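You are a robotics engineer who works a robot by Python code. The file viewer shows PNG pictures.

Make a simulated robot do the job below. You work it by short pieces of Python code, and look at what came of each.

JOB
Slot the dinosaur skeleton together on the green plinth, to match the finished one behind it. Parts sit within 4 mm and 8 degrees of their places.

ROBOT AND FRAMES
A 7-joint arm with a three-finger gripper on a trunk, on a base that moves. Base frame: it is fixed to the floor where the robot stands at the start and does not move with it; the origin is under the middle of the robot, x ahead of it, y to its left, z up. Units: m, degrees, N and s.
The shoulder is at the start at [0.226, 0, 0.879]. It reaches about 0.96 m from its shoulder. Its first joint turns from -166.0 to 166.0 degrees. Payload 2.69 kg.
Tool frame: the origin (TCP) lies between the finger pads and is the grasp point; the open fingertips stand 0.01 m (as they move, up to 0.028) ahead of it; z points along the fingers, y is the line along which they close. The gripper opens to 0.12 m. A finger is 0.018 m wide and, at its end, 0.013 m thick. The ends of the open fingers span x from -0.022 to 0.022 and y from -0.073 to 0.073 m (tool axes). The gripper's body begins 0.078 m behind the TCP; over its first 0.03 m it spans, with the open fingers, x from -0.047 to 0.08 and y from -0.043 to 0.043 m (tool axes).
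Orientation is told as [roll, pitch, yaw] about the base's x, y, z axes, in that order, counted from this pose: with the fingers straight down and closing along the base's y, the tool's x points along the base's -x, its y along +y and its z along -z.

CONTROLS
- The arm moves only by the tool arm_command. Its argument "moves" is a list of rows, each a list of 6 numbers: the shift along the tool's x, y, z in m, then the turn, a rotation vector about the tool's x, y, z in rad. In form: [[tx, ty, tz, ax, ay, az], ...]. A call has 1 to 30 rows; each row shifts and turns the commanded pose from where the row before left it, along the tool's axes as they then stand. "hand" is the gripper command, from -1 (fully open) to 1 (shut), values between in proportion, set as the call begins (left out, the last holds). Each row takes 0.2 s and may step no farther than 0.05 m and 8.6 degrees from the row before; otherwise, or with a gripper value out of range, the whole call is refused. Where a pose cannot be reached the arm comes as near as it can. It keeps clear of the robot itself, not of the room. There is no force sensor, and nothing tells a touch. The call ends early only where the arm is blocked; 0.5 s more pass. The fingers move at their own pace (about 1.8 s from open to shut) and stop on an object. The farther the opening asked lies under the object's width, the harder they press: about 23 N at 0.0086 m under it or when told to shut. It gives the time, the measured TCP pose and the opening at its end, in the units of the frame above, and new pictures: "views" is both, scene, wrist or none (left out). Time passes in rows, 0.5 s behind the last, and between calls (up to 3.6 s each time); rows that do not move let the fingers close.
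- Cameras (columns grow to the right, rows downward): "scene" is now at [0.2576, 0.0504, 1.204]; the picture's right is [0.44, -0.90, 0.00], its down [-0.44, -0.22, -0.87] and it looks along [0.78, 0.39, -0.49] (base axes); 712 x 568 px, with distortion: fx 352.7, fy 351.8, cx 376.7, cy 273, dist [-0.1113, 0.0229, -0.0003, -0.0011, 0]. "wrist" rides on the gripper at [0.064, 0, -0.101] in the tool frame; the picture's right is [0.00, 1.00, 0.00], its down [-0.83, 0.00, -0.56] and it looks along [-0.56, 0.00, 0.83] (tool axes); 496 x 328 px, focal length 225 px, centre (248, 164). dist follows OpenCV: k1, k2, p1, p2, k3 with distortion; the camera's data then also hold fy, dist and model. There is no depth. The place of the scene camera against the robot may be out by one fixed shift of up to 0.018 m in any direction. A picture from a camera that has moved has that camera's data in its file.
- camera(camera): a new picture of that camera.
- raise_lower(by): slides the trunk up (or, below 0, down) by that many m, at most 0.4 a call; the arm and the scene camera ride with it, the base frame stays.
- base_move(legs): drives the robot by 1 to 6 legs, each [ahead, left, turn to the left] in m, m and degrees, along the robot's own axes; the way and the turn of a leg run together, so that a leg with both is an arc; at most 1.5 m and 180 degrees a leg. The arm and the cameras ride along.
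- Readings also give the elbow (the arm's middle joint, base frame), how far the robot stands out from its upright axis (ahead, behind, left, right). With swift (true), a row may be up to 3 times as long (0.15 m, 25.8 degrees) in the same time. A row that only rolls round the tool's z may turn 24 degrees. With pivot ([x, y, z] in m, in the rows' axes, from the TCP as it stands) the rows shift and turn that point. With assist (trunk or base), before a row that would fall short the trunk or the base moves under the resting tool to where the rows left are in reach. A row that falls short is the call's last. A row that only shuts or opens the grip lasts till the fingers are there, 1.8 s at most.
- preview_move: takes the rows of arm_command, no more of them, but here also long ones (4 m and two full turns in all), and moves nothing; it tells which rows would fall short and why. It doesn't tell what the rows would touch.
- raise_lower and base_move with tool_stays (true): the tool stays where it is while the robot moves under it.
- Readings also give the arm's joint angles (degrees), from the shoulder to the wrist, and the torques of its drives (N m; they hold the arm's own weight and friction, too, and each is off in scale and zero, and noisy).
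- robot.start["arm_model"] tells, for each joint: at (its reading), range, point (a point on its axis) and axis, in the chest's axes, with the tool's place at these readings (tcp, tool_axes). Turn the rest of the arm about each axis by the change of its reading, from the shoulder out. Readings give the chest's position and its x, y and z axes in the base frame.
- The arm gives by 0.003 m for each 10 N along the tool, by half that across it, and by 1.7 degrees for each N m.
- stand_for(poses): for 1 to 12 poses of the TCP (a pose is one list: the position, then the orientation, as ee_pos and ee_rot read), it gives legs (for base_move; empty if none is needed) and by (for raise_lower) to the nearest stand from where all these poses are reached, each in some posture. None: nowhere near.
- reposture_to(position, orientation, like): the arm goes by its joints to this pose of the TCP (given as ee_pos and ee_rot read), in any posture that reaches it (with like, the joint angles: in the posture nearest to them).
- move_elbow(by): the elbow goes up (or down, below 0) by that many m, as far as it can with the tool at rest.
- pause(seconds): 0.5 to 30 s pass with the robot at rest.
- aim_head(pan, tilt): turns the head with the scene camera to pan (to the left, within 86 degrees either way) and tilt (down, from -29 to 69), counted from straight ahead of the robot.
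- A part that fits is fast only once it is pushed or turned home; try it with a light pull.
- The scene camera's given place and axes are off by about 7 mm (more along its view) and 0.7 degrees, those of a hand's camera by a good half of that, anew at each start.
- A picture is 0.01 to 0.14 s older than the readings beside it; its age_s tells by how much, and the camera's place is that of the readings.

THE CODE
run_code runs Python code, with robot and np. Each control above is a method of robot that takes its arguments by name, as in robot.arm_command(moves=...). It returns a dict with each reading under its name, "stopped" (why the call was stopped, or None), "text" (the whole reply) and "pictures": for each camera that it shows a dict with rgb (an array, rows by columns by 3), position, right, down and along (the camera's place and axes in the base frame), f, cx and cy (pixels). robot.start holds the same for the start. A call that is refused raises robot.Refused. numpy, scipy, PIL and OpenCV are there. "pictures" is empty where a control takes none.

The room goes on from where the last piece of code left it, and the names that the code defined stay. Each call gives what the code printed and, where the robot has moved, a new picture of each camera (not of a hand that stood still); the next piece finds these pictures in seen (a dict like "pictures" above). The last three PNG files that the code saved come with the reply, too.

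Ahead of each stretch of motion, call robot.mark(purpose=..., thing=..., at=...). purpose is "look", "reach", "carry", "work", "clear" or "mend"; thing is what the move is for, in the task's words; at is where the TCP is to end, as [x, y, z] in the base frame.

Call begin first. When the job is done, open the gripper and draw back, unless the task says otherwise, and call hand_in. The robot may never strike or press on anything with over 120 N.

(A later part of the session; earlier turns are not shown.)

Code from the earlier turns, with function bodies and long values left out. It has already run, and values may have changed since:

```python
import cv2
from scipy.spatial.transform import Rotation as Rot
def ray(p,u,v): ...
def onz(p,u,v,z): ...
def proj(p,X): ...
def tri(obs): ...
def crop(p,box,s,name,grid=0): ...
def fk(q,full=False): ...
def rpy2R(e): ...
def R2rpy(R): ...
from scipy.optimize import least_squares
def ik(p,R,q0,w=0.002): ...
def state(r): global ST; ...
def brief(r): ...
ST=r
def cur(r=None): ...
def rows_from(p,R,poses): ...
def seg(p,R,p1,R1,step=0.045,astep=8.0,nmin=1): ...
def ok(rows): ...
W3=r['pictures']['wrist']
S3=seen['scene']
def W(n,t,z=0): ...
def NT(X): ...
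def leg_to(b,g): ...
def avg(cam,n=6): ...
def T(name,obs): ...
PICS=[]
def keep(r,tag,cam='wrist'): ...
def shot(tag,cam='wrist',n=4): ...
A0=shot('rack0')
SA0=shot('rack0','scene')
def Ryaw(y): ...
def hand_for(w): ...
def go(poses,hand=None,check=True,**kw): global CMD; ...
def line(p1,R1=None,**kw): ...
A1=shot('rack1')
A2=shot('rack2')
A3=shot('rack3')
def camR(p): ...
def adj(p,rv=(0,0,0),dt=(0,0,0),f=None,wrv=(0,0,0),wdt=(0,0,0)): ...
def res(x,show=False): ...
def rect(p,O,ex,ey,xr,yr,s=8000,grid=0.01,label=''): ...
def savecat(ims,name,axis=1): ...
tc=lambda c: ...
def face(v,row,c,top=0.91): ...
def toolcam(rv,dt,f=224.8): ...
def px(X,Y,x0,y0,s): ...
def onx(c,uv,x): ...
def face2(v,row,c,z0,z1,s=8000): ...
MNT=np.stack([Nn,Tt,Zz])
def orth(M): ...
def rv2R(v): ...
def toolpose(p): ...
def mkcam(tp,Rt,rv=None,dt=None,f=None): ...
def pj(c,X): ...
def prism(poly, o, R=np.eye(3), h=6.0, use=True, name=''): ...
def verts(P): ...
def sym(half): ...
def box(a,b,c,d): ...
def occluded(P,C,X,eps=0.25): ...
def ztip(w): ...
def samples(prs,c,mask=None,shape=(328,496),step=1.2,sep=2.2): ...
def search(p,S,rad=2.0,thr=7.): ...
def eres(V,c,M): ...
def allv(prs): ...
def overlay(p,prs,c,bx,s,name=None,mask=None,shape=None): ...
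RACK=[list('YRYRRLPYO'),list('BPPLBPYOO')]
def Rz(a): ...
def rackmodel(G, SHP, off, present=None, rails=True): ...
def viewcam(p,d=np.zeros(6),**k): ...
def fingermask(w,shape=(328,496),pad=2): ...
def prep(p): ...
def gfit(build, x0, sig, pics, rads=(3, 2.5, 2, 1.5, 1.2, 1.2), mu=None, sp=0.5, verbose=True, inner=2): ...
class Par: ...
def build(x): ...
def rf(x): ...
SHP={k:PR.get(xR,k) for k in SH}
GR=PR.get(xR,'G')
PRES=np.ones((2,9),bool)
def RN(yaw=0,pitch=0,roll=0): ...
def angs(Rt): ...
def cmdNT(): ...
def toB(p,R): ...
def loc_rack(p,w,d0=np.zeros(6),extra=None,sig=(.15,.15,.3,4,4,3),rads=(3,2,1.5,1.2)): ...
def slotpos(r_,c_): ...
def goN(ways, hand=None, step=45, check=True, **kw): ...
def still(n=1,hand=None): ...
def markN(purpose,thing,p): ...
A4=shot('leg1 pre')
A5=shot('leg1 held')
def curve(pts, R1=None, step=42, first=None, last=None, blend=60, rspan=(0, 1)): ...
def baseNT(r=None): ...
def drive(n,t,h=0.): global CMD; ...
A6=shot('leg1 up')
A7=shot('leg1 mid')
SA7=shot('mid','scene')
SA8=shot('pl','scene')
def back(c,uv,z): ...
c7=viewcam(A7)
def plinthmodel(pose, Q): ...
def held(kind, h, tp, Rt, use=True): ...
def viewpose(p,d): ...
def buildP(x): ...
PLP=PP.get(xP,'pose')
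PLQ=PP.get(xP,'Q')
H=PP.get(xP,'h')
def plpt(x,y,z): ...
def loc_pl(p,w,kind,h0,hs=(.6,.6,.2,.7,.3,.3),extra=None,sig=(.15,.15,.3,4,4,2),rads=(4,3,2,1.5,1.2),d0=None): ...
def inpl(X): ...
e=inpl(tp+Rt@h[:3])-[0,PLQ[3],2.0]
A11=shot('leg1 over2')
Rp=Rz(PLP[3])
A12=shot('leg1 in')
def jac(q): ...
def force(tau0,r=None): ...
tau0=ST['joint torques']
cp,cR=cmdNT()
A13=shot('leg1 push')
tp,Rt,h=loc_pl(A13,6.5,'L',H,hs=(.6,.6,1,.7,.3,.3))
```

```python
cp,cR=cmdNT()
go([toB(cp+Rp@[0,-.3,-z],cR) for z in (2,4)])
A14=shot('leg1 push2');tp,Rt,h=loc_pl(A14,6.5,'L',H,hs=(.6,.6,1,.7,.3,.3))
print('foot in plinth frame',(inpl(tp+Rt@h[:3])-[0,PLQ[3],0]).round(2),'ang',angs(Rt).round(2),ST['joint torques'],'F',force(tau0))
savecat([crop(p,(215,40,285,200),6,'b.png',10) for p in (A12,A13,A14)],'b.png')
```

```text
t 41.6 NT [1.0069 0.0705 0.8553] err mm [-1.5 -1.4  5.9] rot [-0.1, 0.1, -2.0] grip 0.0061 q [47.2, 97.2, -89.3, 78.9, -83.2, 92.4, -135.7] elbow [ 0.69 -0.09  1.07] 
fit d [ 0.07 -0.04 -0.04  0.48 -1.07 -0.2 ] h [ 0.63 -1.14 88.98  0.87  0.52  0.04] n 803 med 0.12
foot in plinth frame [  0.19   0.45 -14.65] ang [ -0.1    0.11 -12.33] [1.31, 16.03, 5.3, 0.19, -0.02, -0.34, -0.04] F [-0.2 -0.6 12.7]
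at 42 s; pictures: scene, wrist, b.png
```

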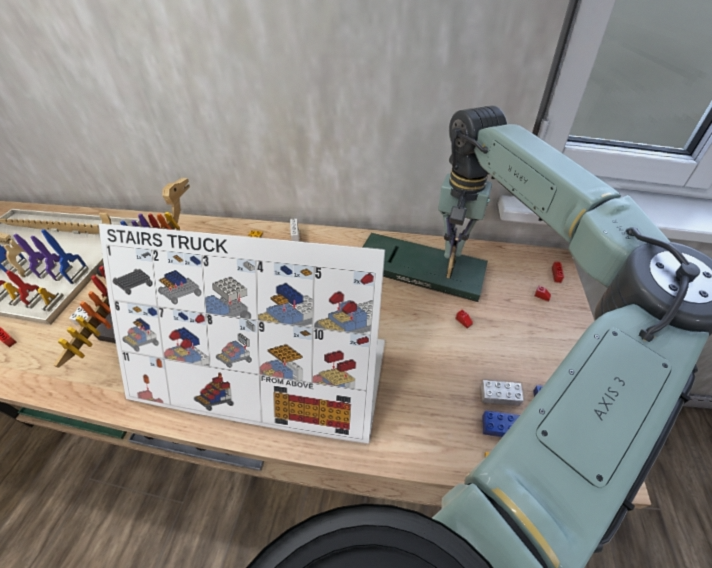

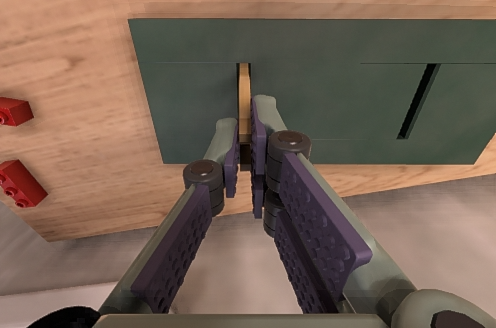

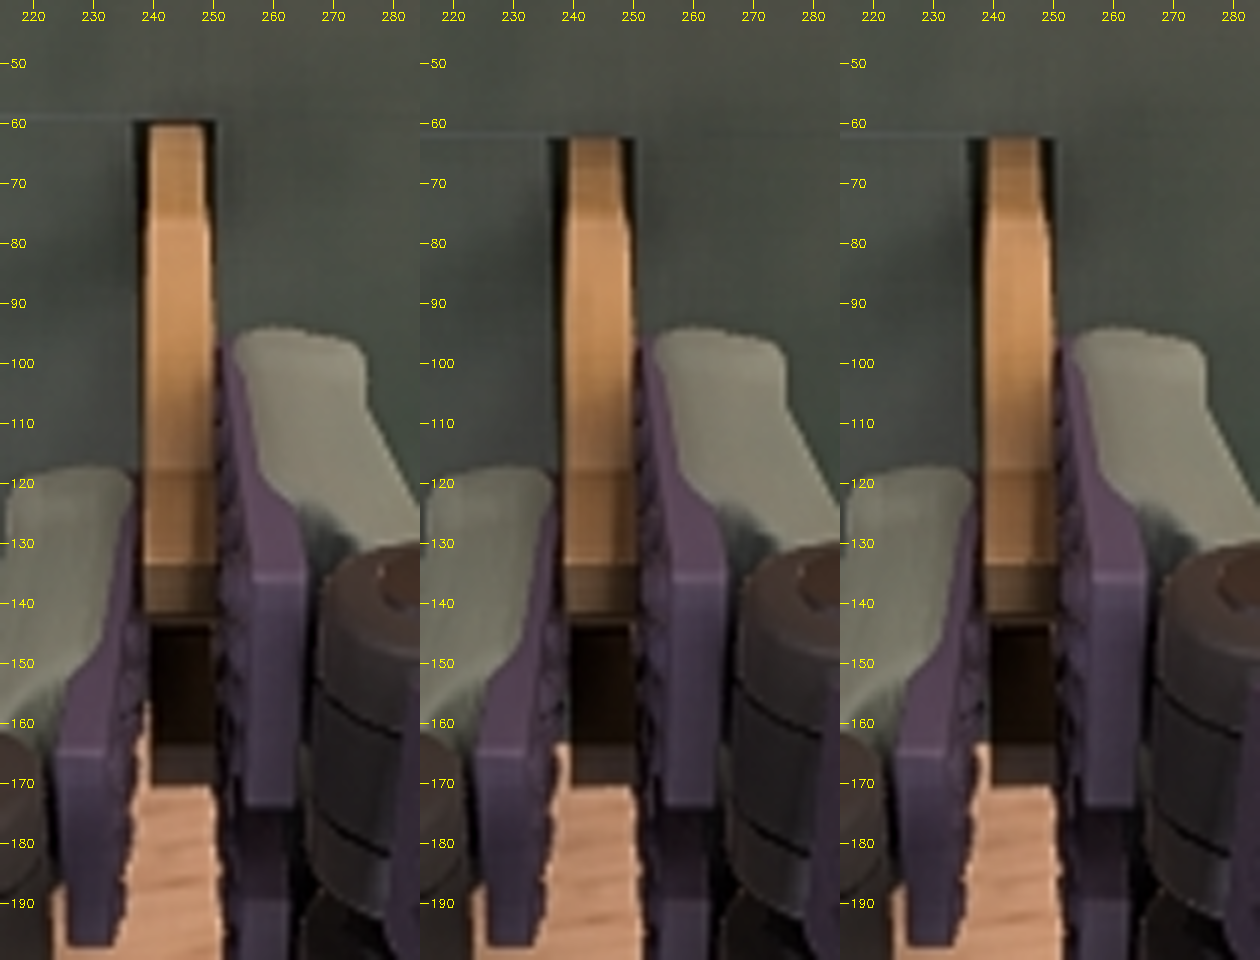

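```python
UN=121-22.*np.arange(16)
def spinepoly(S):
    # S: dict top(16 notch-top heights), nd depth, nw, mw, u0, pitch, bot, neck, tail, leg
    un=S['u0'][0]-S['u0'][1]*np.arange(16);nd,nw,mw,ch=S['notch'];top=np.interp(np.arange(16),[0,5,8,12,15],S['top']);P=[]
    P+=[tuple(v) for v in S['tail']]
    lu,ld,lw,lm,lc=S['leg']
    for u in (-lu,lu): P+=[(u-lm,0),(u-lw,lc),(u-lw,ld),(u+lw,ld),(u+lw,lc),(u+lm,0)]
    P+=[tuple(v) for v in S['neck']]
    for u,z in zip(un,top): P+=[(u+mw,z),(u+nw,z-ch),(u+nw,z-nd),(u-nw,z-nd),(u-nw,z-ch),(u-mw,z)]
    return np.array(P)
SP0=dict(u0=[121,22],notch=[8,3.3,4.5,3],top=[30,30,29.5,26.5,24],tail=[(-245,20),(-245,16),(-205,6),(-90,0)],leg=[66.2,8,3.3,4.8,3],
 neck=[(92,0),(135,9),(162,29),(175,55),(175,70),(172,72),(152,72),(150,70),(150,53),(136,30)])
SPS=dict(u0=[1,.2],notch=[1.5,.3,.7,1],top=1.5,tail=[(8,4),(8,4),(8,3),(15,0)],leg=[.7,1.5,.3,.7,1],neck=[(6,0)]+[(2,2)]*9)
def spine(S,o,R,use=True): return prism(spinepoly(S),o,R,5.9,use=use,name='spine')
A4['mask']=fingermask(26);A5['mask']=fingermask(6.5);A6['mask']=fingermask(6.5);A0['mask']=A1['mask']=A2['mask']=fingermask(120)
loc_rack(A0,120)
def scam(p,d=np.zeros(6)): return dict(C=MNT@p['position']*1000+d[3:],R=rv2R(d[:3])@MNT@orth(camR(p)),f=np.array([p['f'],p['fy']]),c=np.array([p['cx'],p['cy']]),dist=p['dist'])
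allp=np.ones((2,9),bool);rk=rackmodel(GR,SHP,np.zeros((2,9,3)),allp)
# scene camera from picked points, then edges
pts=[((0,0),47.6,(406,302.5)),((0,1),91.7,(380.5,283)),((1,0),138,(414,236)),((1,4),138,(311.5,225.5)),((1,5),116,(290,232)),((1,8),67,(230,243)),((0,8),67,(211,271)),((0,6),116,(249.5,258))]
s=least_squares(lambda d:np.r_[np.ravel([pj(scam(SA0,d),slotpos(*rc)+[0,0,z])-uv for rc,z,uv in pts]),d[:3]/1,d[3:]/12],np.zeros(6));print(s.x.round(2),s.fun.round(1))
dS,_=gfit(lambda d:[(rk,scam(SA0,d))],s.x,[1,1,1,15,15,15],[SA0],rads=(2,1.5,1.2,1.2),mu=np.zeros(6));print(dS.round(2))
sp=spine(SP0,[1026.5,1083.5,761.1],Rz(-90))
savecat([overlay(SA0,rk+[sp],scam(SA0,dS),(240,200,440,270),7),overlay(A2,rk+[sp],viewcam(A2,A2['d']),(145,180,385,250),6,mask=A2['mask']),overlay(A4,rk+[sp],viewcam(A4,A4['d']),(10,240,330,320),4.5,mask=A4['mask'])],'a.png',0)
```

```text
rack fit d [ 0.03  0.04 -0.04 -0.26  0.47 -0.31] n 1259 med 0.14
[ -0.16  -0.17   0.16   3.16 -12.42   0.36] [ 0.2 -0.6  0.1  0.  -0.2  0.3  0.6  0.2 -0.2  0.  -0.6  0.1 -0.1 -0.4  0.3  0.3 -0.2 -0.2  0.2  0.3 -1.   0. ]
2 1278 med 0.17 | 1.5 1275 med 0.166 | 1.2 1246 med 0.162 | 1.2 1245 med 0.163 | 
[ -0.15  -0.21   0.18   4.63 -12.37  -1.78]
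at 42 s; pictures: a.png
```

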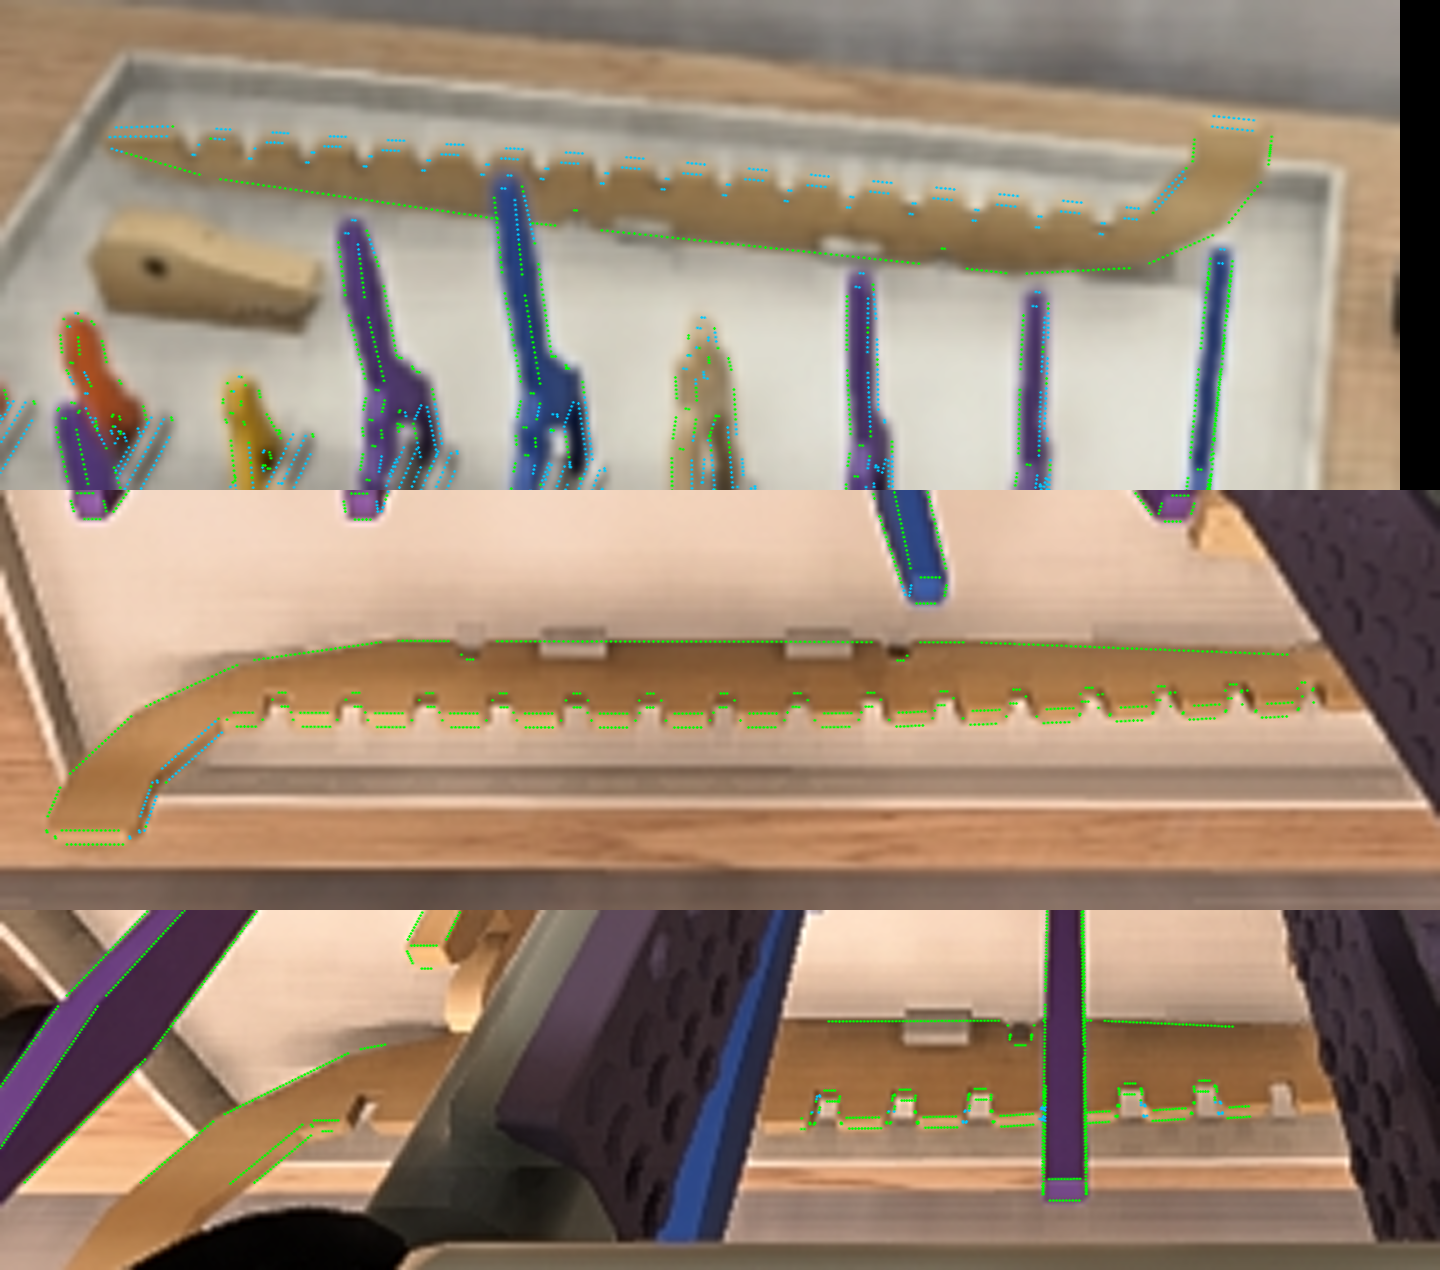

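```python
PS=Par()
for k in SP0: PS.add(k,SP0[k],SPS[k])
PS.add('pose',[1026.5,1083.5,761.1,-90],[3,3,.4,.5]);PS.add('sc',dS,[.1,.1,.1,.7,.7,.7])
occ=[dict(P,use=False) for P in rk if P['name']!='rail']
SV=[A0,A1,A2,A3,A4,A5]
def buildS(x):
    g=lambda n:PS.get(x,n);q=g('pose');prs=occ+[spine({k:g(k) for k in SP0},q[:3],Rz(q[3]))]
    return [(prs,viewcam(p,p['d'])) for p in SV]+[(prs,scam(SA0,g('sc')))]
xS,sdS=gfit(buildS,PS.x,PS.sig,SV+[SA0],rads=(2.5,2,1.5,1.2,1.2))
for n in PS.ix: print(n,PS.get(xS,n).round(2).tolist(),PS.get(sdS,n).round(1).tolist())
SPN={k:PS.get(xS,k) for k in SP0};SPOSE=PS.get(xS,'pose')
ORDER=list('YORPPBBPPRROOYYY')  # from the head
def notchz(S): return np.interp(np.arange(16),[0,5,8,12,15],S['top'])-S['notch'][0]
def notchu(S): return S['u0'][0]-S['u0'][1]*np.arange(16)
def dino(pose,zleg,zsp,zr,ribs=range(16),legs=(0,1),sp=True,du=0,S=None):
    S=S or SPN;R=Rz(pose[3]);o=np.array(pose[:3]);prs=plinthmodel(pose,PLQ)
    for i in legs: prs.append(prism(sym(SHP['L']),o+R@[0,PLQ[3+i],zleg],R,5.9,name='leg'))
    ym=(PLQ[3]+PLQ[4])/2+du
    if sp: prs.append(spine(S,o+R@[0,ym,zsp],R@Rz(-90)))
    for k in ribs: prs.append(prism(sym(SHP[ORDER[k]]),o+R@[0,ym-notchu(S)[k],zsp+notchz(S)[k]-SHP[ORDER[k]][0,1]+zr[k]],R,5.9,name=k))
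    return prs
c0=viewcam(A0,A0['d']);print(back(c0,(241,146.5),780),back(c0,(193.5,146),780),back(c7,(353.5,106.5),780))
```

```text
2.5 1834 med 0.207 | 2 1855 med 0.182 | 1.5 1861 med 0.171 | 1.2 1918 med 0.161 | 1.2 1887 med 0.16 | 
u0 [121.3, 22.05] [0.5, 0.0]
notch [8.8, 3.25, 3.65, 2.96] [0.2, 0.1, 0.2, 1.0]
top [30.93, 31.54, 30.05, 27.19, 23.72] [0.4, 0.3, 0.2, 0.3, 0.9]
tail [[-244.94, 19.88], [-246.37, 14.64], [-207.12, 4.74], [-88.38, 0.0]] [[8.0, 4.0], [7.5, 2.8], [7.6, 0.8], [7.0, 0.0]]
leg [66.18, 7.93, 3.3, 4.89, 3.16] [0.5, 0.5, 0.2, 0.7, 1.0]
neck [[91.07, 0.0], [134.58, 10.87], [162.01, 29.39], [174.05, 54.36], [173.87, 69.95], [172.34, 72.41], [152.06, 72.34], [150.35, 70.04], [149.73, 53.26], [136.34, 33.08]] [[2.7, 0.0], [1.3, 0.7], [0.8, 0.7], [0.8, 1.4], [0.8, 1.8], [1.0, 0.5], [0.9, 0.5], [0.8, 1.9], [0.8, 1.2], [0.6, 0.4]]
pose [1025.3, 1083.48, 761.13, -89.81] [0.2, 0.5, 0.2, 0.1]
sc [-0.15, -0.21, 0.15, 4.65, -12.44, -1.79] [0.1, 0.0, 0.1, 0.7, 0.6, 0.7]
[1002.6211  743.7856  780.    ] [1003.6435  634.359   780.    ] [1004.6369  636.391   780.    ]
at 42 s; pictures: none, as the robot has not moved
```

```python
PF=Par();PF.add('pose',[863.5,689.5,780.4,90],[3,3,1,1]);PF.add('z',[-14.6,-14.6+72-7.9],[2,2]);PF.add('zr',np.zeros(16),1.0);PF.add('v',np.zeros((2,6)),[.1,.1,.1,1,1,1]);PF.add('du',[0],1)
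def buildF(x):
    g=lambda n:PF.get(x,n);prs=dino(g('pose'),*g('z'),g('zr'),du=g('du')[0])
    return [(prs,viewcam(p,p['d'])) for p in (A0,A1)]+[(prs,viewcam(p,g('v')[i])) for i,p in enumerate((A6,A7))]+[(prs,scam(SA0,dS))]
FV=[A0,A1,A6,A7,SA0]
xF,sdF=gfit(buildF,PF.x,PF.sig,FV,rads=(3,2.5,2,1.5,1.2,1.2))
for n in PF.ix: print(n,PF.get(xF,n).round(2).tolist(),PF.get(sdF,n).round(1).tolist())
B=buildF(xF);savecat([overlay(A7,*B[3],(340,0,496,200),5,mask=A7['mask']),overlay(A1,*B[1],(0,0,170,270),4,mask=A1['mask'])],'a.png');overlay(SA0,*B[4],(470,175,590,400),6,'b.png');
```

```text
3 8049 med 0.258 | 2.5 7866 med 0.198 | 2 7763 med 0.189 | 1.5 7645 med 0.184 | 1.2 7559 med 0.179 | 1.2 7556 med 0.178 | 
pose [865.76, 689.88, 778.67, 89.99] [0.1, 0.1, 0.2, 0.0]
z [-13.22, 50.96] [0.3, 0.1]
zr [0.0, 0.4, 0.63, 0.24, 0.22, 0.32, 0.43, 0.12, -0.11, 0.21, 0.27, -0.5, -0.29, -0.39, -0.6, -0.38] [0.4, 0.4, 0.3, 0.2, 0.2, 0.2, 0.2, 0.2, 0.2, 0.3, 0.3, 0.3, 0.4, 0.6, 0.6, 0.6]
v [[0.05, 0.09, 0.1, 0.96, -1.11, -0.69], [0.01, 0.11, -0.1, 0.24, -1.74, -1.95]] [[0.1, 0.0, 0.1, 0.3, 0.4, 0.3], [0.1, 0.1, 0.1, 0.4, 0.4, 0.4]]
du [-0.19] [0.1]
at 42 s; pictures: a.png, b.png
```

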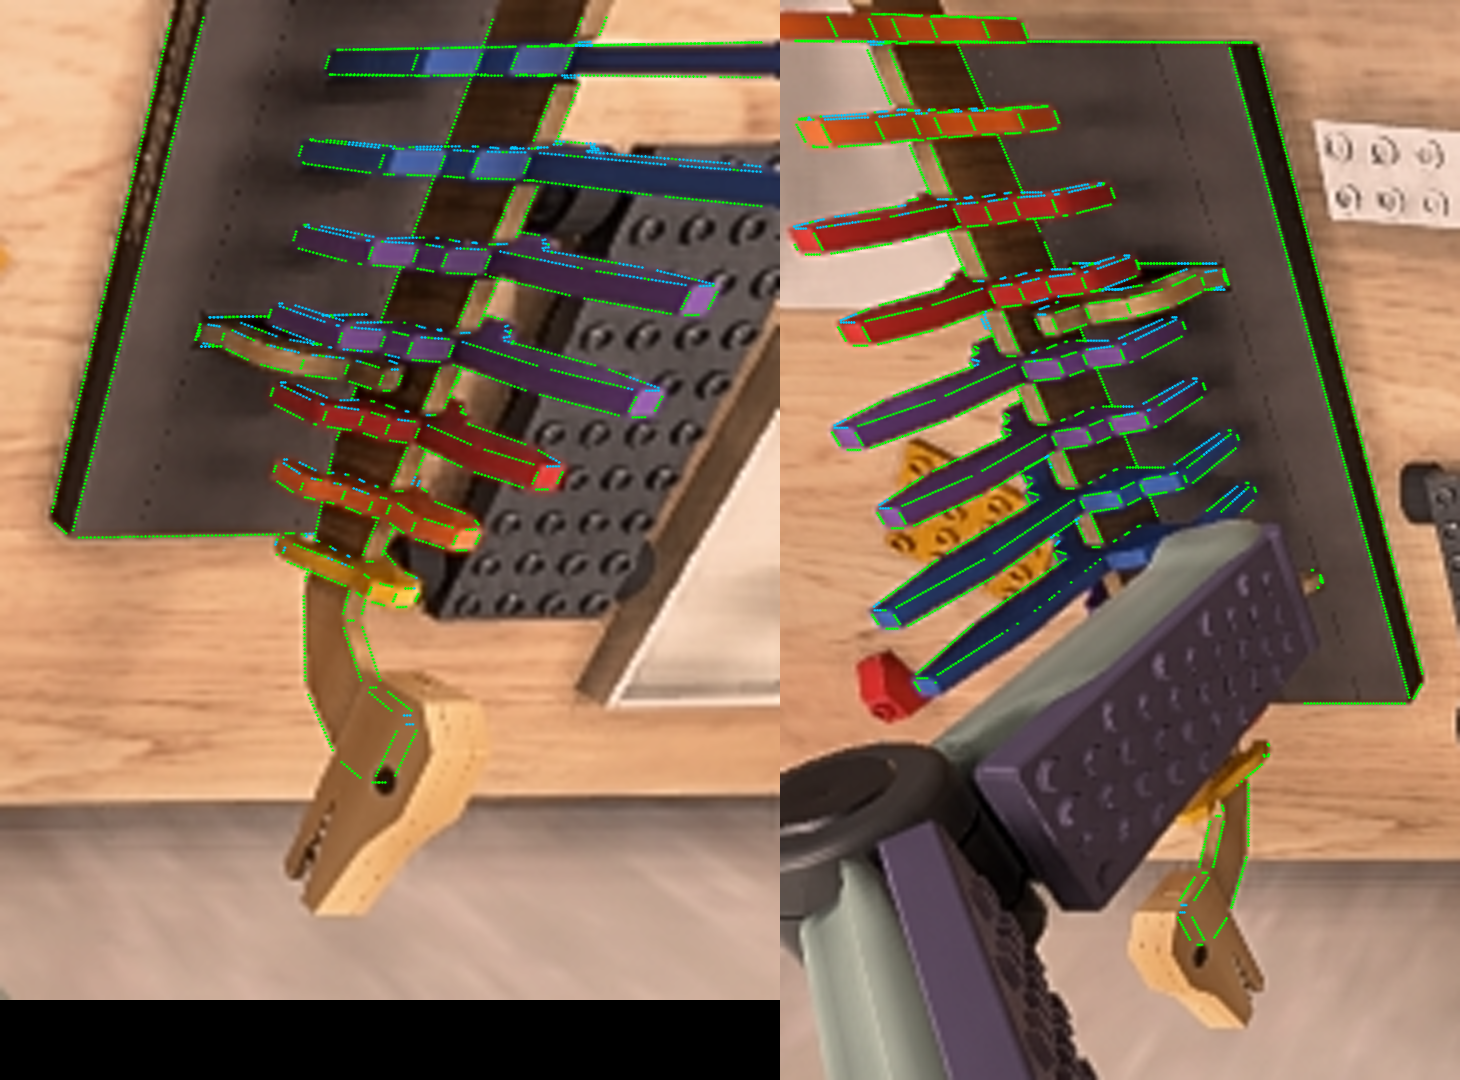

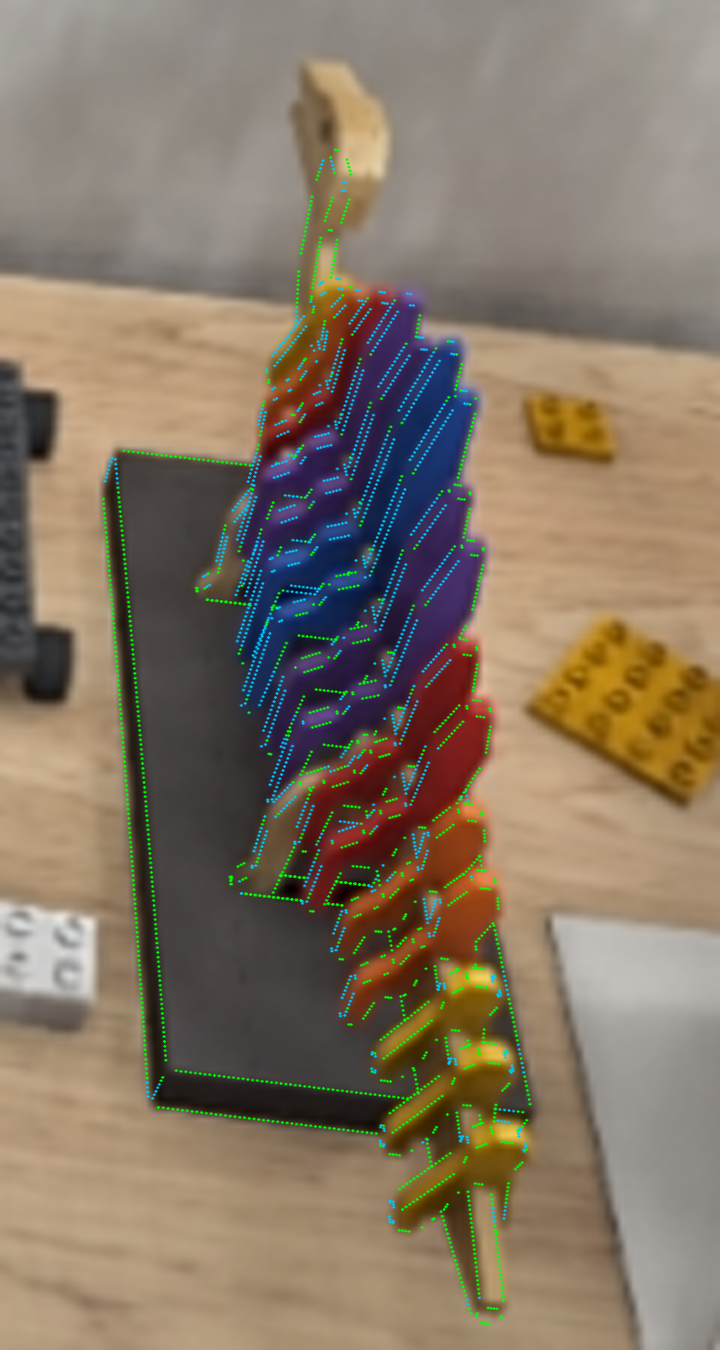

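```python
markN("clear","leg piece in the plinth",[940,190,1050])
cp,cR=cmdNT();go([toB(cp+[0,0,6],cR)])
cp,cR=cmdNT();go([toB(cp,cR)]+curve([cp+[0,0,90],[940,190,1050]],RN(0),first=10,rspan=(.25,1)),hand=hand_for(0.024))
A15=shot('leg1 done');crop(A15,(100,20,400,220),4,'a.png',10)
markN("reach","second leg piece in the tray",slotpos(1,3)+[0,0,89])
r=drive(190,920);A16=shot('rack again');tp,Rt=loc_rack(A16,24)
```

```text
t 42.0 NT [1.0073 0.0704 0.8555] err mm [-1.1 -1.5  0.1] rot [-0.2, 0.4, -2.0] grip 0.0061 q [47.1, 97.3, -89.2, 78.6, -82.9, 92.6, -135.8] elbow [ 0.68 -0.09  1.07] 
t 44.7 NT [0.9379 0.1901 1.0491] err mm [-2.1  0.1 -0.9] rot [-0.3, 0.0, 10.3] grip 0.0237 q [41.3, 112.5, -75.1, 83.7, -68.7, 106.2, -131.6] elbow [ 0.69 -0.04  1.17] 
t 50.9 base [194.8 916.2  -0.6] tool [ 941.4  948.5 1049.2] vs [ 943.1  947.4 1050. ] ang [-0.3 -0.1 -0.7] [ 0.    0.   -0.43] grip 0.0237 
rack fit d [ 0.13 -0.03  0.08  0.31  0.3  -1.06] n 974 med 0.16
at 51 s; pictures: scene, wrist, a.png
```

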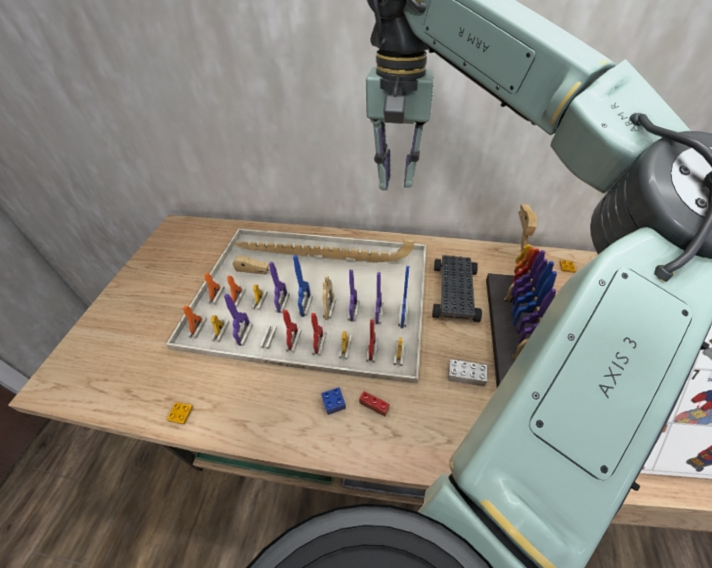

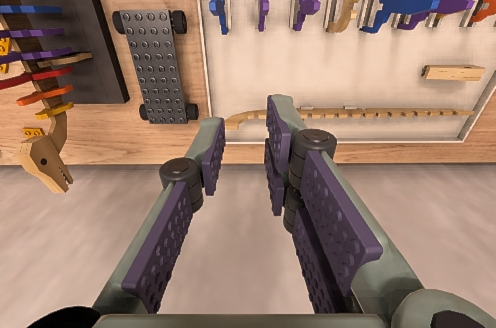

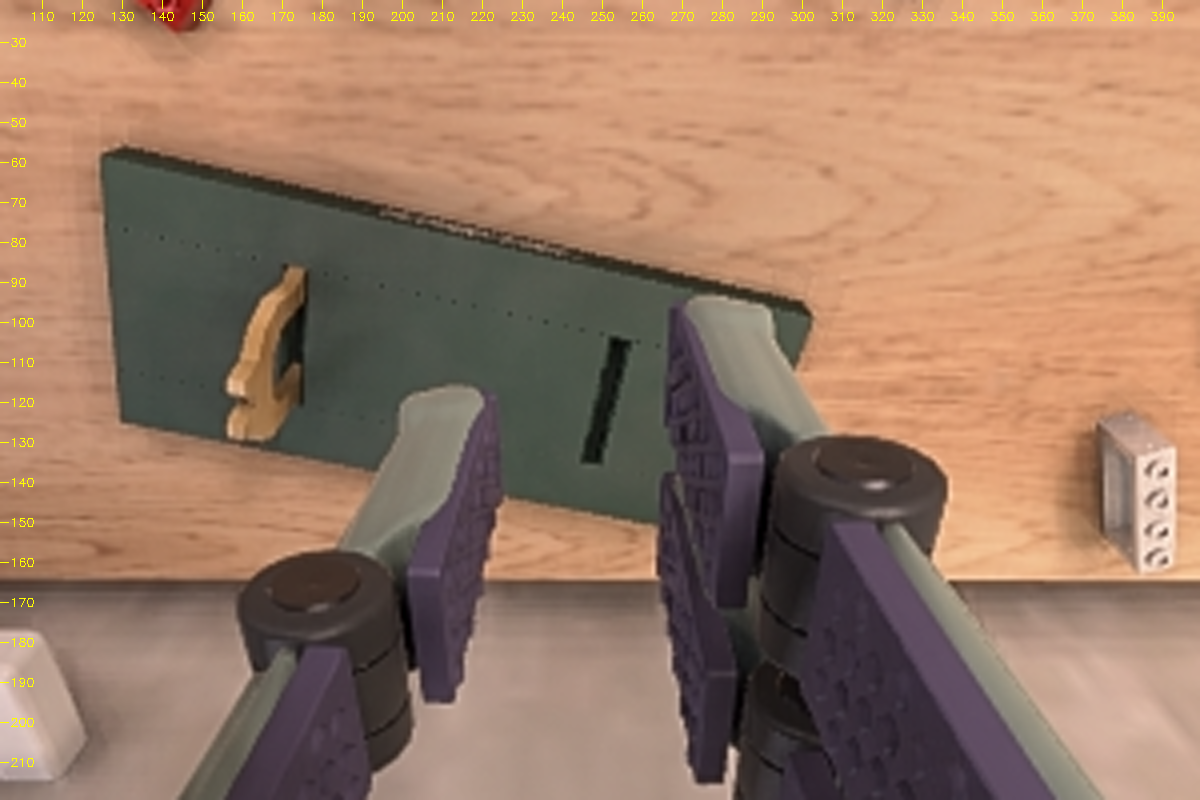

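```python
GZ={'L':89}
def reach(r_,c_,w,off=np.zeros(3),ztop=985):
    k=RACK[r_][c_];g=slotpos(r_,c_)+[0,0,GZ[k]]
    go(curve([[g[0]-off[0],g[1]-off[1],ztop],g-off],RN(GR[3]),last=7,blend=55,rspan=(0,.7)))
    p=shot('pre %d%d'%(r_,c_));tp,Rt=loc_rack(p,w);e=Rt.T@(slotpos(r_,c_)-tp)
    print('part in tool',e.round(2),'ang',angs(Rt).round(2));return p,tp,Rt,e
def close(r_,c_,tp,Rt,e,tol=(.7,.7,1.2)):
    k=RACK[r_][c_];cp,cR=cmdNT();d=e-[0,0,GZ[k]];d=np.where(np.abs(d)>tol,d,0)
    go([toB(cp+Rt@d,cR)]*2,hand=1.0)
    p=shot('held %d%d'%(r_,c_));PRES[r_,c_]=False;tp,Rt=loc_rack(p,6.5);h=np.r_[Rt.T@(slotpos(r_,c_)-tp),np.degrees(Rot.from_matrix(Rt.T@RN(GR[3])).as_rotvec())]
    print('expected in hand',h.round(2));return p,h
p,tp,Rt,e=reach(1,3,24)
if np.abs(e-[0,0,89]).max()<5: p,H=close(1,3,tp,Rt,e)
crop(p,(170,40,330,240),5,'a.png',10)
```

```text
t 52.9 NT [0.8777 1.0649 0.8481] err mm [-0.1 -0.4 -2. ] rot [-0.2, -0.1, 10.4] grip 0.0237 q [34.9, 100.6, -89.4, 106.7, -79.8, 87.7, -108.7] elbow [0.73 0.73 1.09] 
rack fit d [ 0.14  0.01 -0.03 -0.35 -0.51 -1.23] n 4274 med 0.19
part in tool [-0.05  1.61 86.59] ang [-0.15 -0.05  0.08]
t 53.8 NT [0.8764 1.065  0.8532] err mm [-1.4 -2.   0.7] rot [-0.2, -0.2, 10.4] grip 0.006 q [34.8, 100.9, -89.0, 106.8, -79.5, 87.9, -108.6] elbow [0.73 0.74 1.09] 
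rack fit d [ 0.59  0.23 -0.1   0.59 -1.95 -0.27] n 3437 med 0.35
expected in hand [-0.8  -0.45 92.42  0.46 -0.02  0.03]
at 54 s; pictures: scene, wrist, a.png
```

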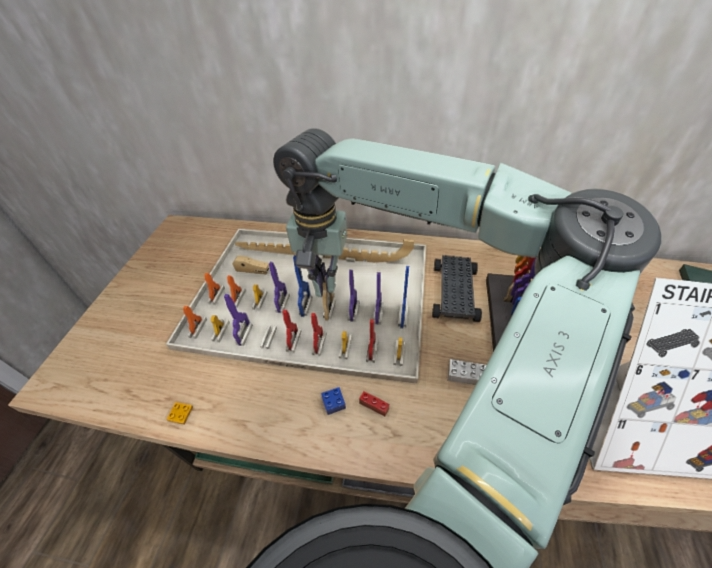

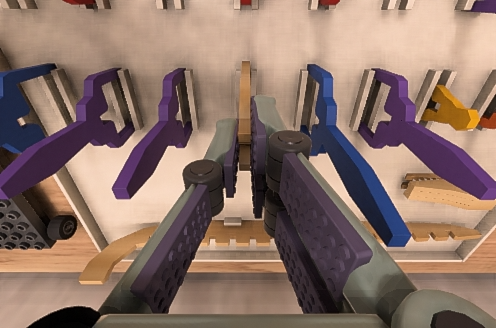

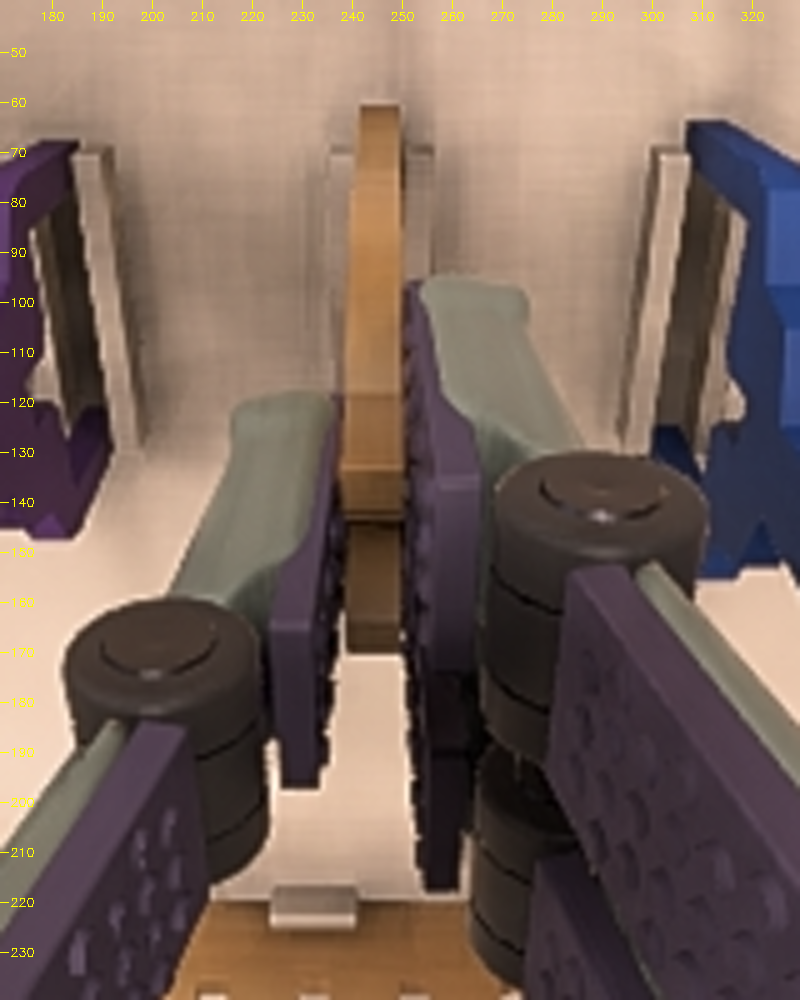

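```python
tp,Rt=loc_rack(p,6.5,rads=(4,3,2.5,2,1.5,1.2,1.2),d0=np.array([0,0,0,0,0,-2.]));print(tp,angs(Rt),Rt.T@(slotpos(1,3)-tp),ST['joint torques'],PICS[-2]['joint torques'],ST['chest position'],PICS[-2]['chest position'])
p2=shot('held again',n=1);tp,Rt=loc_rack(p2,6.5,rads=(4,3,2.5,2,1.5,1.2,1.2));print(tp,angs(Rt),Rt.T@(slotpos(1,3)-tp))
overlay(p2,rackmodel(GR,SHP,np.zeros((2,9,3)),PRES),viewcam(p2,p2['d']),(0,0,496,260),3.2,'a.png',p2['mask']);
```

```text
rack fit d [ 0.02  0.11 -0.05  0.55 -1.95 -2.56] n 4303 med 0.18
[ 876.9482 1065.0399  851.2681] [-0.1055 -0.0906  0.105 ] [-0.6585  0.4627 90.129 ] [2.06, 18.22, 9.5, -1.43, -0.17, 0.11, -0.01] [1.87, 18.04, 9.72, -1.15, -0.25, -0.06, 0.0] [0.1454, 0.9567, 1.0268] [0.1453, 0.9566, 1.0269]
rack fit d [ 0.02  0.11 -0.05  0.55 -1.95 -2.56] n 4284 med 0.18
[ 876.9464 1065.0392  851.2662] [-0.1048 -0.0902  0.1047] [-0.6609  0.4623 90.127 ]
at 54 s; pictures: a.png
```

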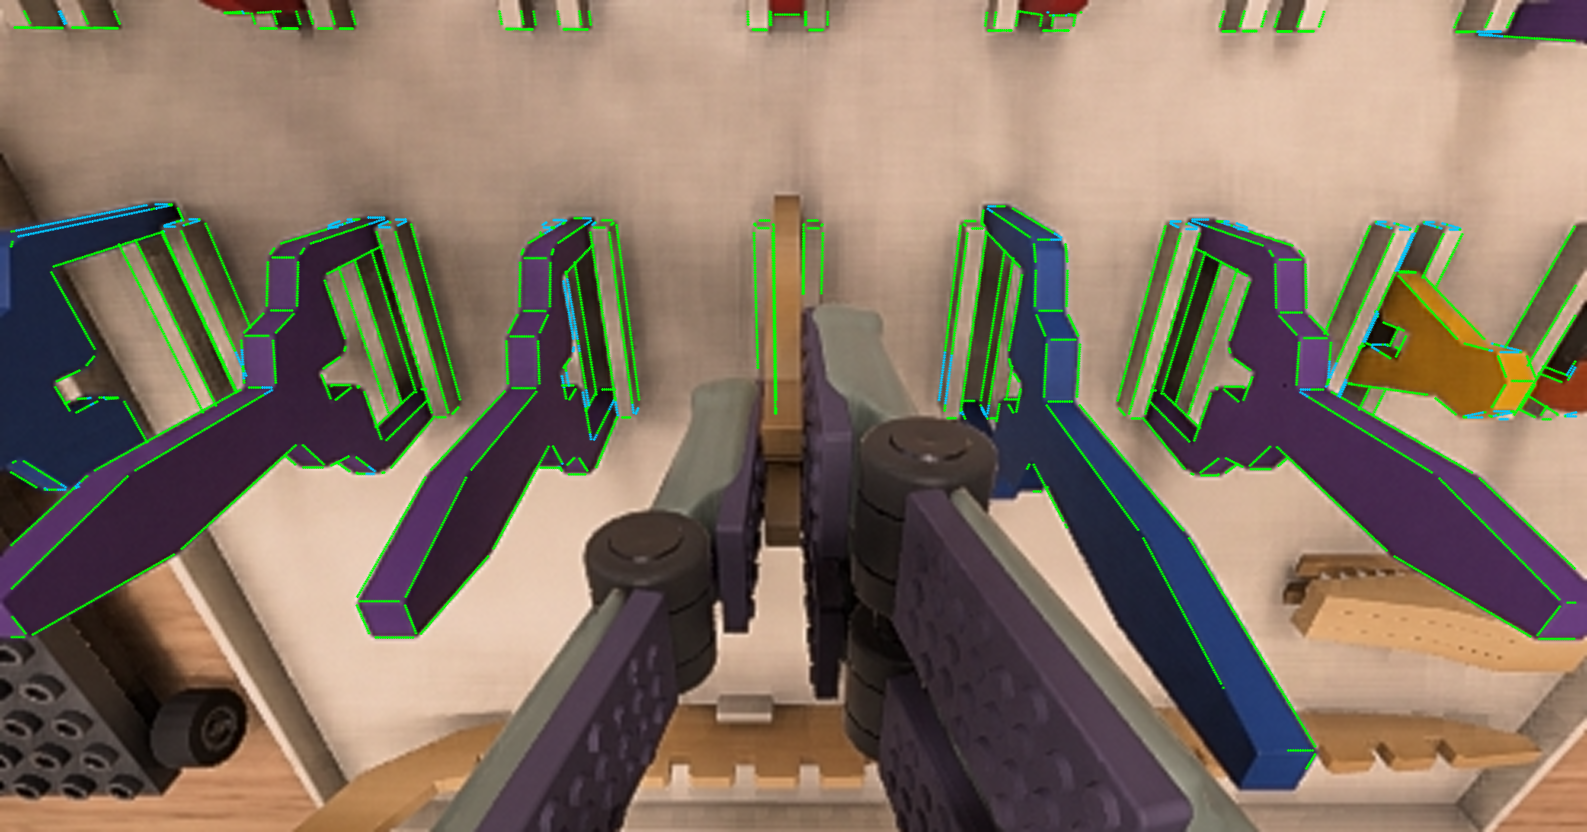

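```python
H=np.r_[Rt.T@(slotpos(1,3)-tp),0,0,0]
def triN(obs):
    A=np.zeros((3,3));b=np.zeros(3);Ls=[]
    for c,uv in obs:
        if 'dist' in c:
            K=np.array([[c['f'][0],0,c['c'][0]],[0,c['f'][1],c['c'][1]],[0,0,1]]);xy=cv2.undistortPoints(np.array([[uv]],float),K,np.array(c['dist']))[0,0]
        else: xy=(np.array(uv)-c['c'])/c['f']
        d=c['R']@np.r_[xy,1];d/=np.linalg.norm(d);M=np.eye(3)-np.outer(d,d);A+=M;b+=M@c['C'];Ls.append((M,c['C']))
    X=np.linalg.solve(A,b);return X.round(1),[round(float(np.linalg.norm(M@(X-C))),1) for M,C in Ls]
print(triN([(scam(SA7,dS),(263,224)),(scam(SA8,dS),(99,223)),(scam(SA0,dS),(635,240))]))
print(triN([(scam(SA8,dS),(384,250)),(scam(S3,dS),(449,247)),(viewcam(W3),(284.5,182))]))
print(triN([(scam(SA8,dS),(369,442)),(scam(S3,dS),(404,399)),(viewcam(W3),(258,25))]))
_lr=loc_rack
def loc_rack(p,w,**k):
    k.setdefault('rads',(5,4,3,2.5,2,1.5,1.2,1.2));return _lr(p,w,**k)
_sh=shot
def shot(tag,cam='wrist',n=2): return _sh(tag,cam,n)
markN("carry","second leg piece to the plinth's left slot",plpt(0,PLQ[4],75))
cp,cR=cmdNT();go(curve([cp+[0,0,190],[935,960,1085]],first=10,blend=90))
r=drive(190,150);p=shot('leg2 stand')
LEG1=[P for P in dino(PLP,-14.3,50,np.zeros(16),ribs=[],legs=(0,),sp=False) if P['name']=='leg']
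tp,Rt,h=loc_pl(p,6.5,'L',H,extra=LEG1,rads=(5,4,3,2,1.5,1.2,1.2));overlay(p,*p['B'],(100,20,400,220),4,'a.png',p['mask']);
```

```text
(array([ 774.2,  607.7, 1023.9]), [0.2, 0.2, 0.3])
(array([ 774.1,  188.4, 1023.5]), [0.9, 0.9, 0.1])
(array([625.9, 187.6, 760.2]), [0.7, 3.7, 3.0])
t 56.2 NT [0.9353 0.9608 1.0841] err mm [ 0.3  0.8 -0.9] rot [-0.2, -0.2, 10.4] grip 0.006 q [39.3, 114.8, -72.7, 80.6, -67.2, 109.6, -131.3] elbow [0.69 0.73 1.18] 
t 62.2 base [176.5 171.4  -1.8] tool [ 918.3  199.1 1083.7] vs [ 917.5  198.  1085. ] ang [-0.2 -0.1 -1.4] [ 0.    0.   -1.33] grip 0.006 
fit d [ 0.03 -0.11  0.03 -0.1   0.41  0.38] h [-0.3   0.13 90.14 -0.2   0.11 -0.03] n 599 med 0.16
at 62 s; pictures: scene, wrist, a.png
```

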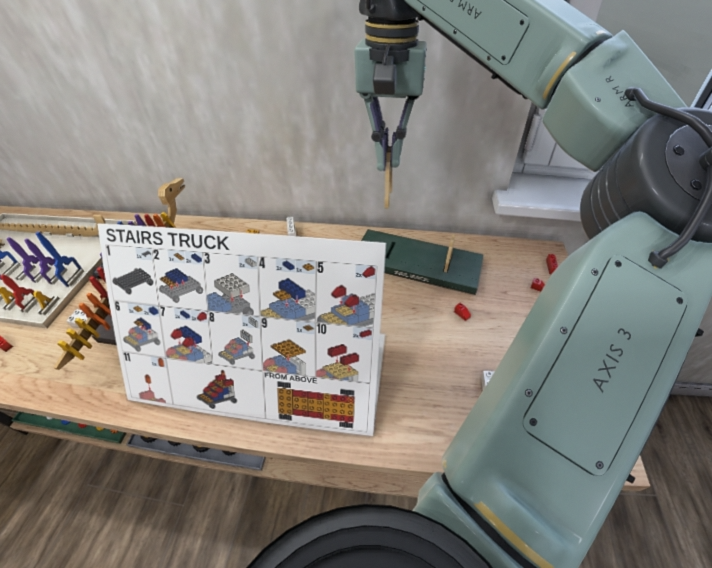

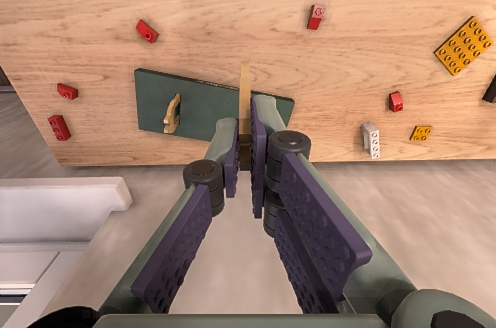

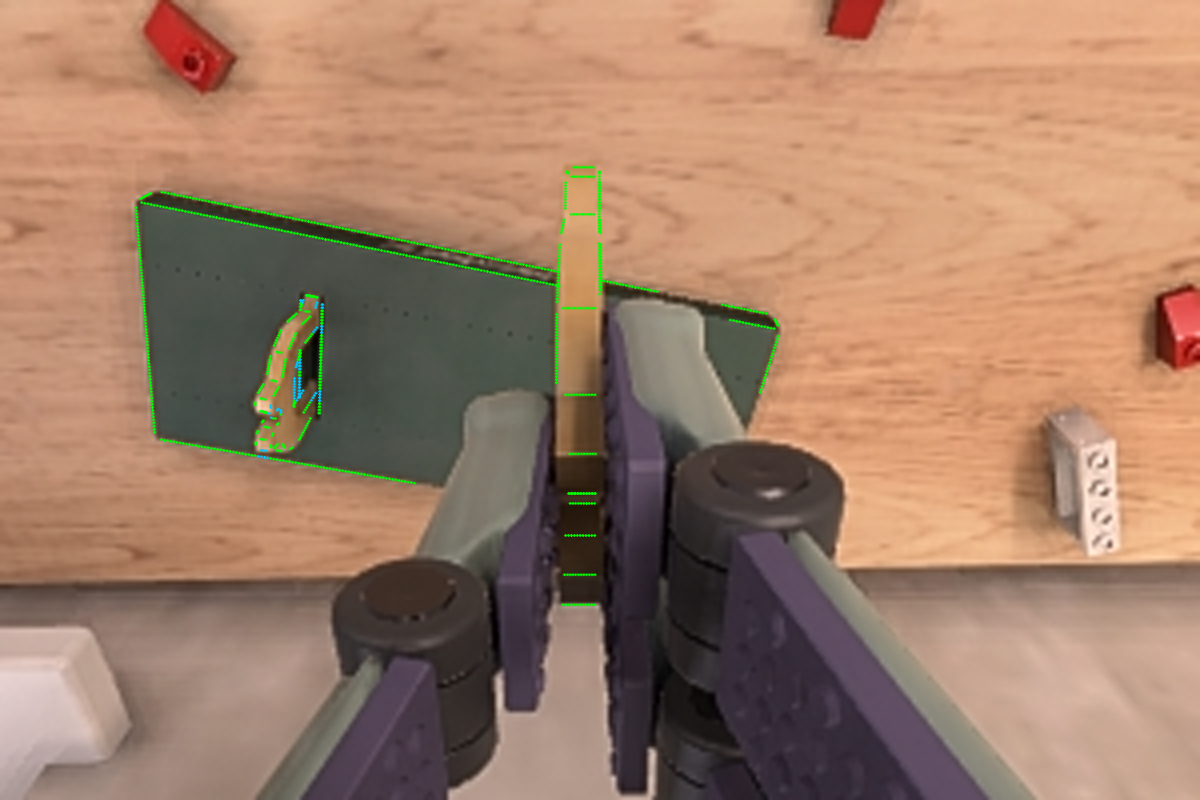

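```python
def armpts(q,r=None):
    r=r or ST;A=orth(np.array(r['chest axes']).T);p,R,pts=fk(q,True)
    return [MNT@(np.array(r['chest position'])+A@x)*1000 for x in (pts[1],pts[3],pts[5],p)]
BRD=np.array([[774,t,1024] for t in np.linspace(188,608,30)]+[[626+148*s,t,760+264*s] for s in np.linspace(0,1,15) for t in (188,608)])
def clear_board(q,r=None):
    P=armpts(q,r);o=[]
    for a,b in ((P[0],P[1]),(P[1],P[2])):
        s=np.clip((BRD-a)@(b-a)/((b-a)@(b-a)),0,1);o.append(np.linalg.norm(a+s[:,None]*(b-a)-BRD,axis=1).min())
    return min(o)
def predict(poses):
    q=np.array(ST['joint angles'],float);A=orth(np.array(ST['chest axes']).T);m=1e9
    for p_,R_ in poses:
        q,e=ik(A.T@(p_-ST['chest position']),A.T@R_,q);m=min(m,clear_board(q))
    print('predicted q',q.round(),'elbow',armpts(q)[1].round(),'least distance of arm axis to board',round(m));return m
H=h.copy();Rp=Rz(PLP[3]);Rw=RN(PLP[3])
tgt=plpt(0,PLQ[4],6)-Rw@H[:3]
poses=curve([tgt+[0,0,90],tgt],Rw,last=6,blend=60,rspan=(0,.75))
if predict(poses)>110:
    go(poses);p=shot('leg2 over');tp,Rt,h=loc_pl(p,6.5,'L',H,extra=LEG1,rads=(5,4,3,2,1.5,1.2,1.2))
    print('foot in plinth frame',(inpl(tp+Rt@h[:3])-[0,PLQ[4],0]).round(2),'ang',angs(Rt).round(2),clear_board(ST['joint angles']))
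    overlay(p,*p['B'],(40,0,400,200),4,'a.png',p['mask']);crop(p,(215,40,285,110),12,'b.png',10)
```

```text
predicted q [  29.   99.  -89.   67.  -82.   94. -131.] elbow [ 724.   11. 1082.] least distance of arm axis to board 143
t 64.3 NT [1.0354 0.195  0.8767] err mm [ 2.5 -2.4  0.1] rot [0.0, -0.3, -2.0] grip 0.006 q [29.1, 98.9, -89.2, 67.3, -82.3, 93.9, -130.8] elbow [0.73 0.01 1.08] 
fit d [-0.1  -0.32 -0.08 -0.09  0.5  -0.56] h [ 0.19 -0.31 90.11  0.26  0.19 -0.08] n 1137 med 0.19
foot in plinth frame [ 1.71 -2.75  5.72] ang [ -0.01  -0.61 -12.45] 143.81345995602675
at 64 s; pictures: scene, wrist, a.png, b.png
```

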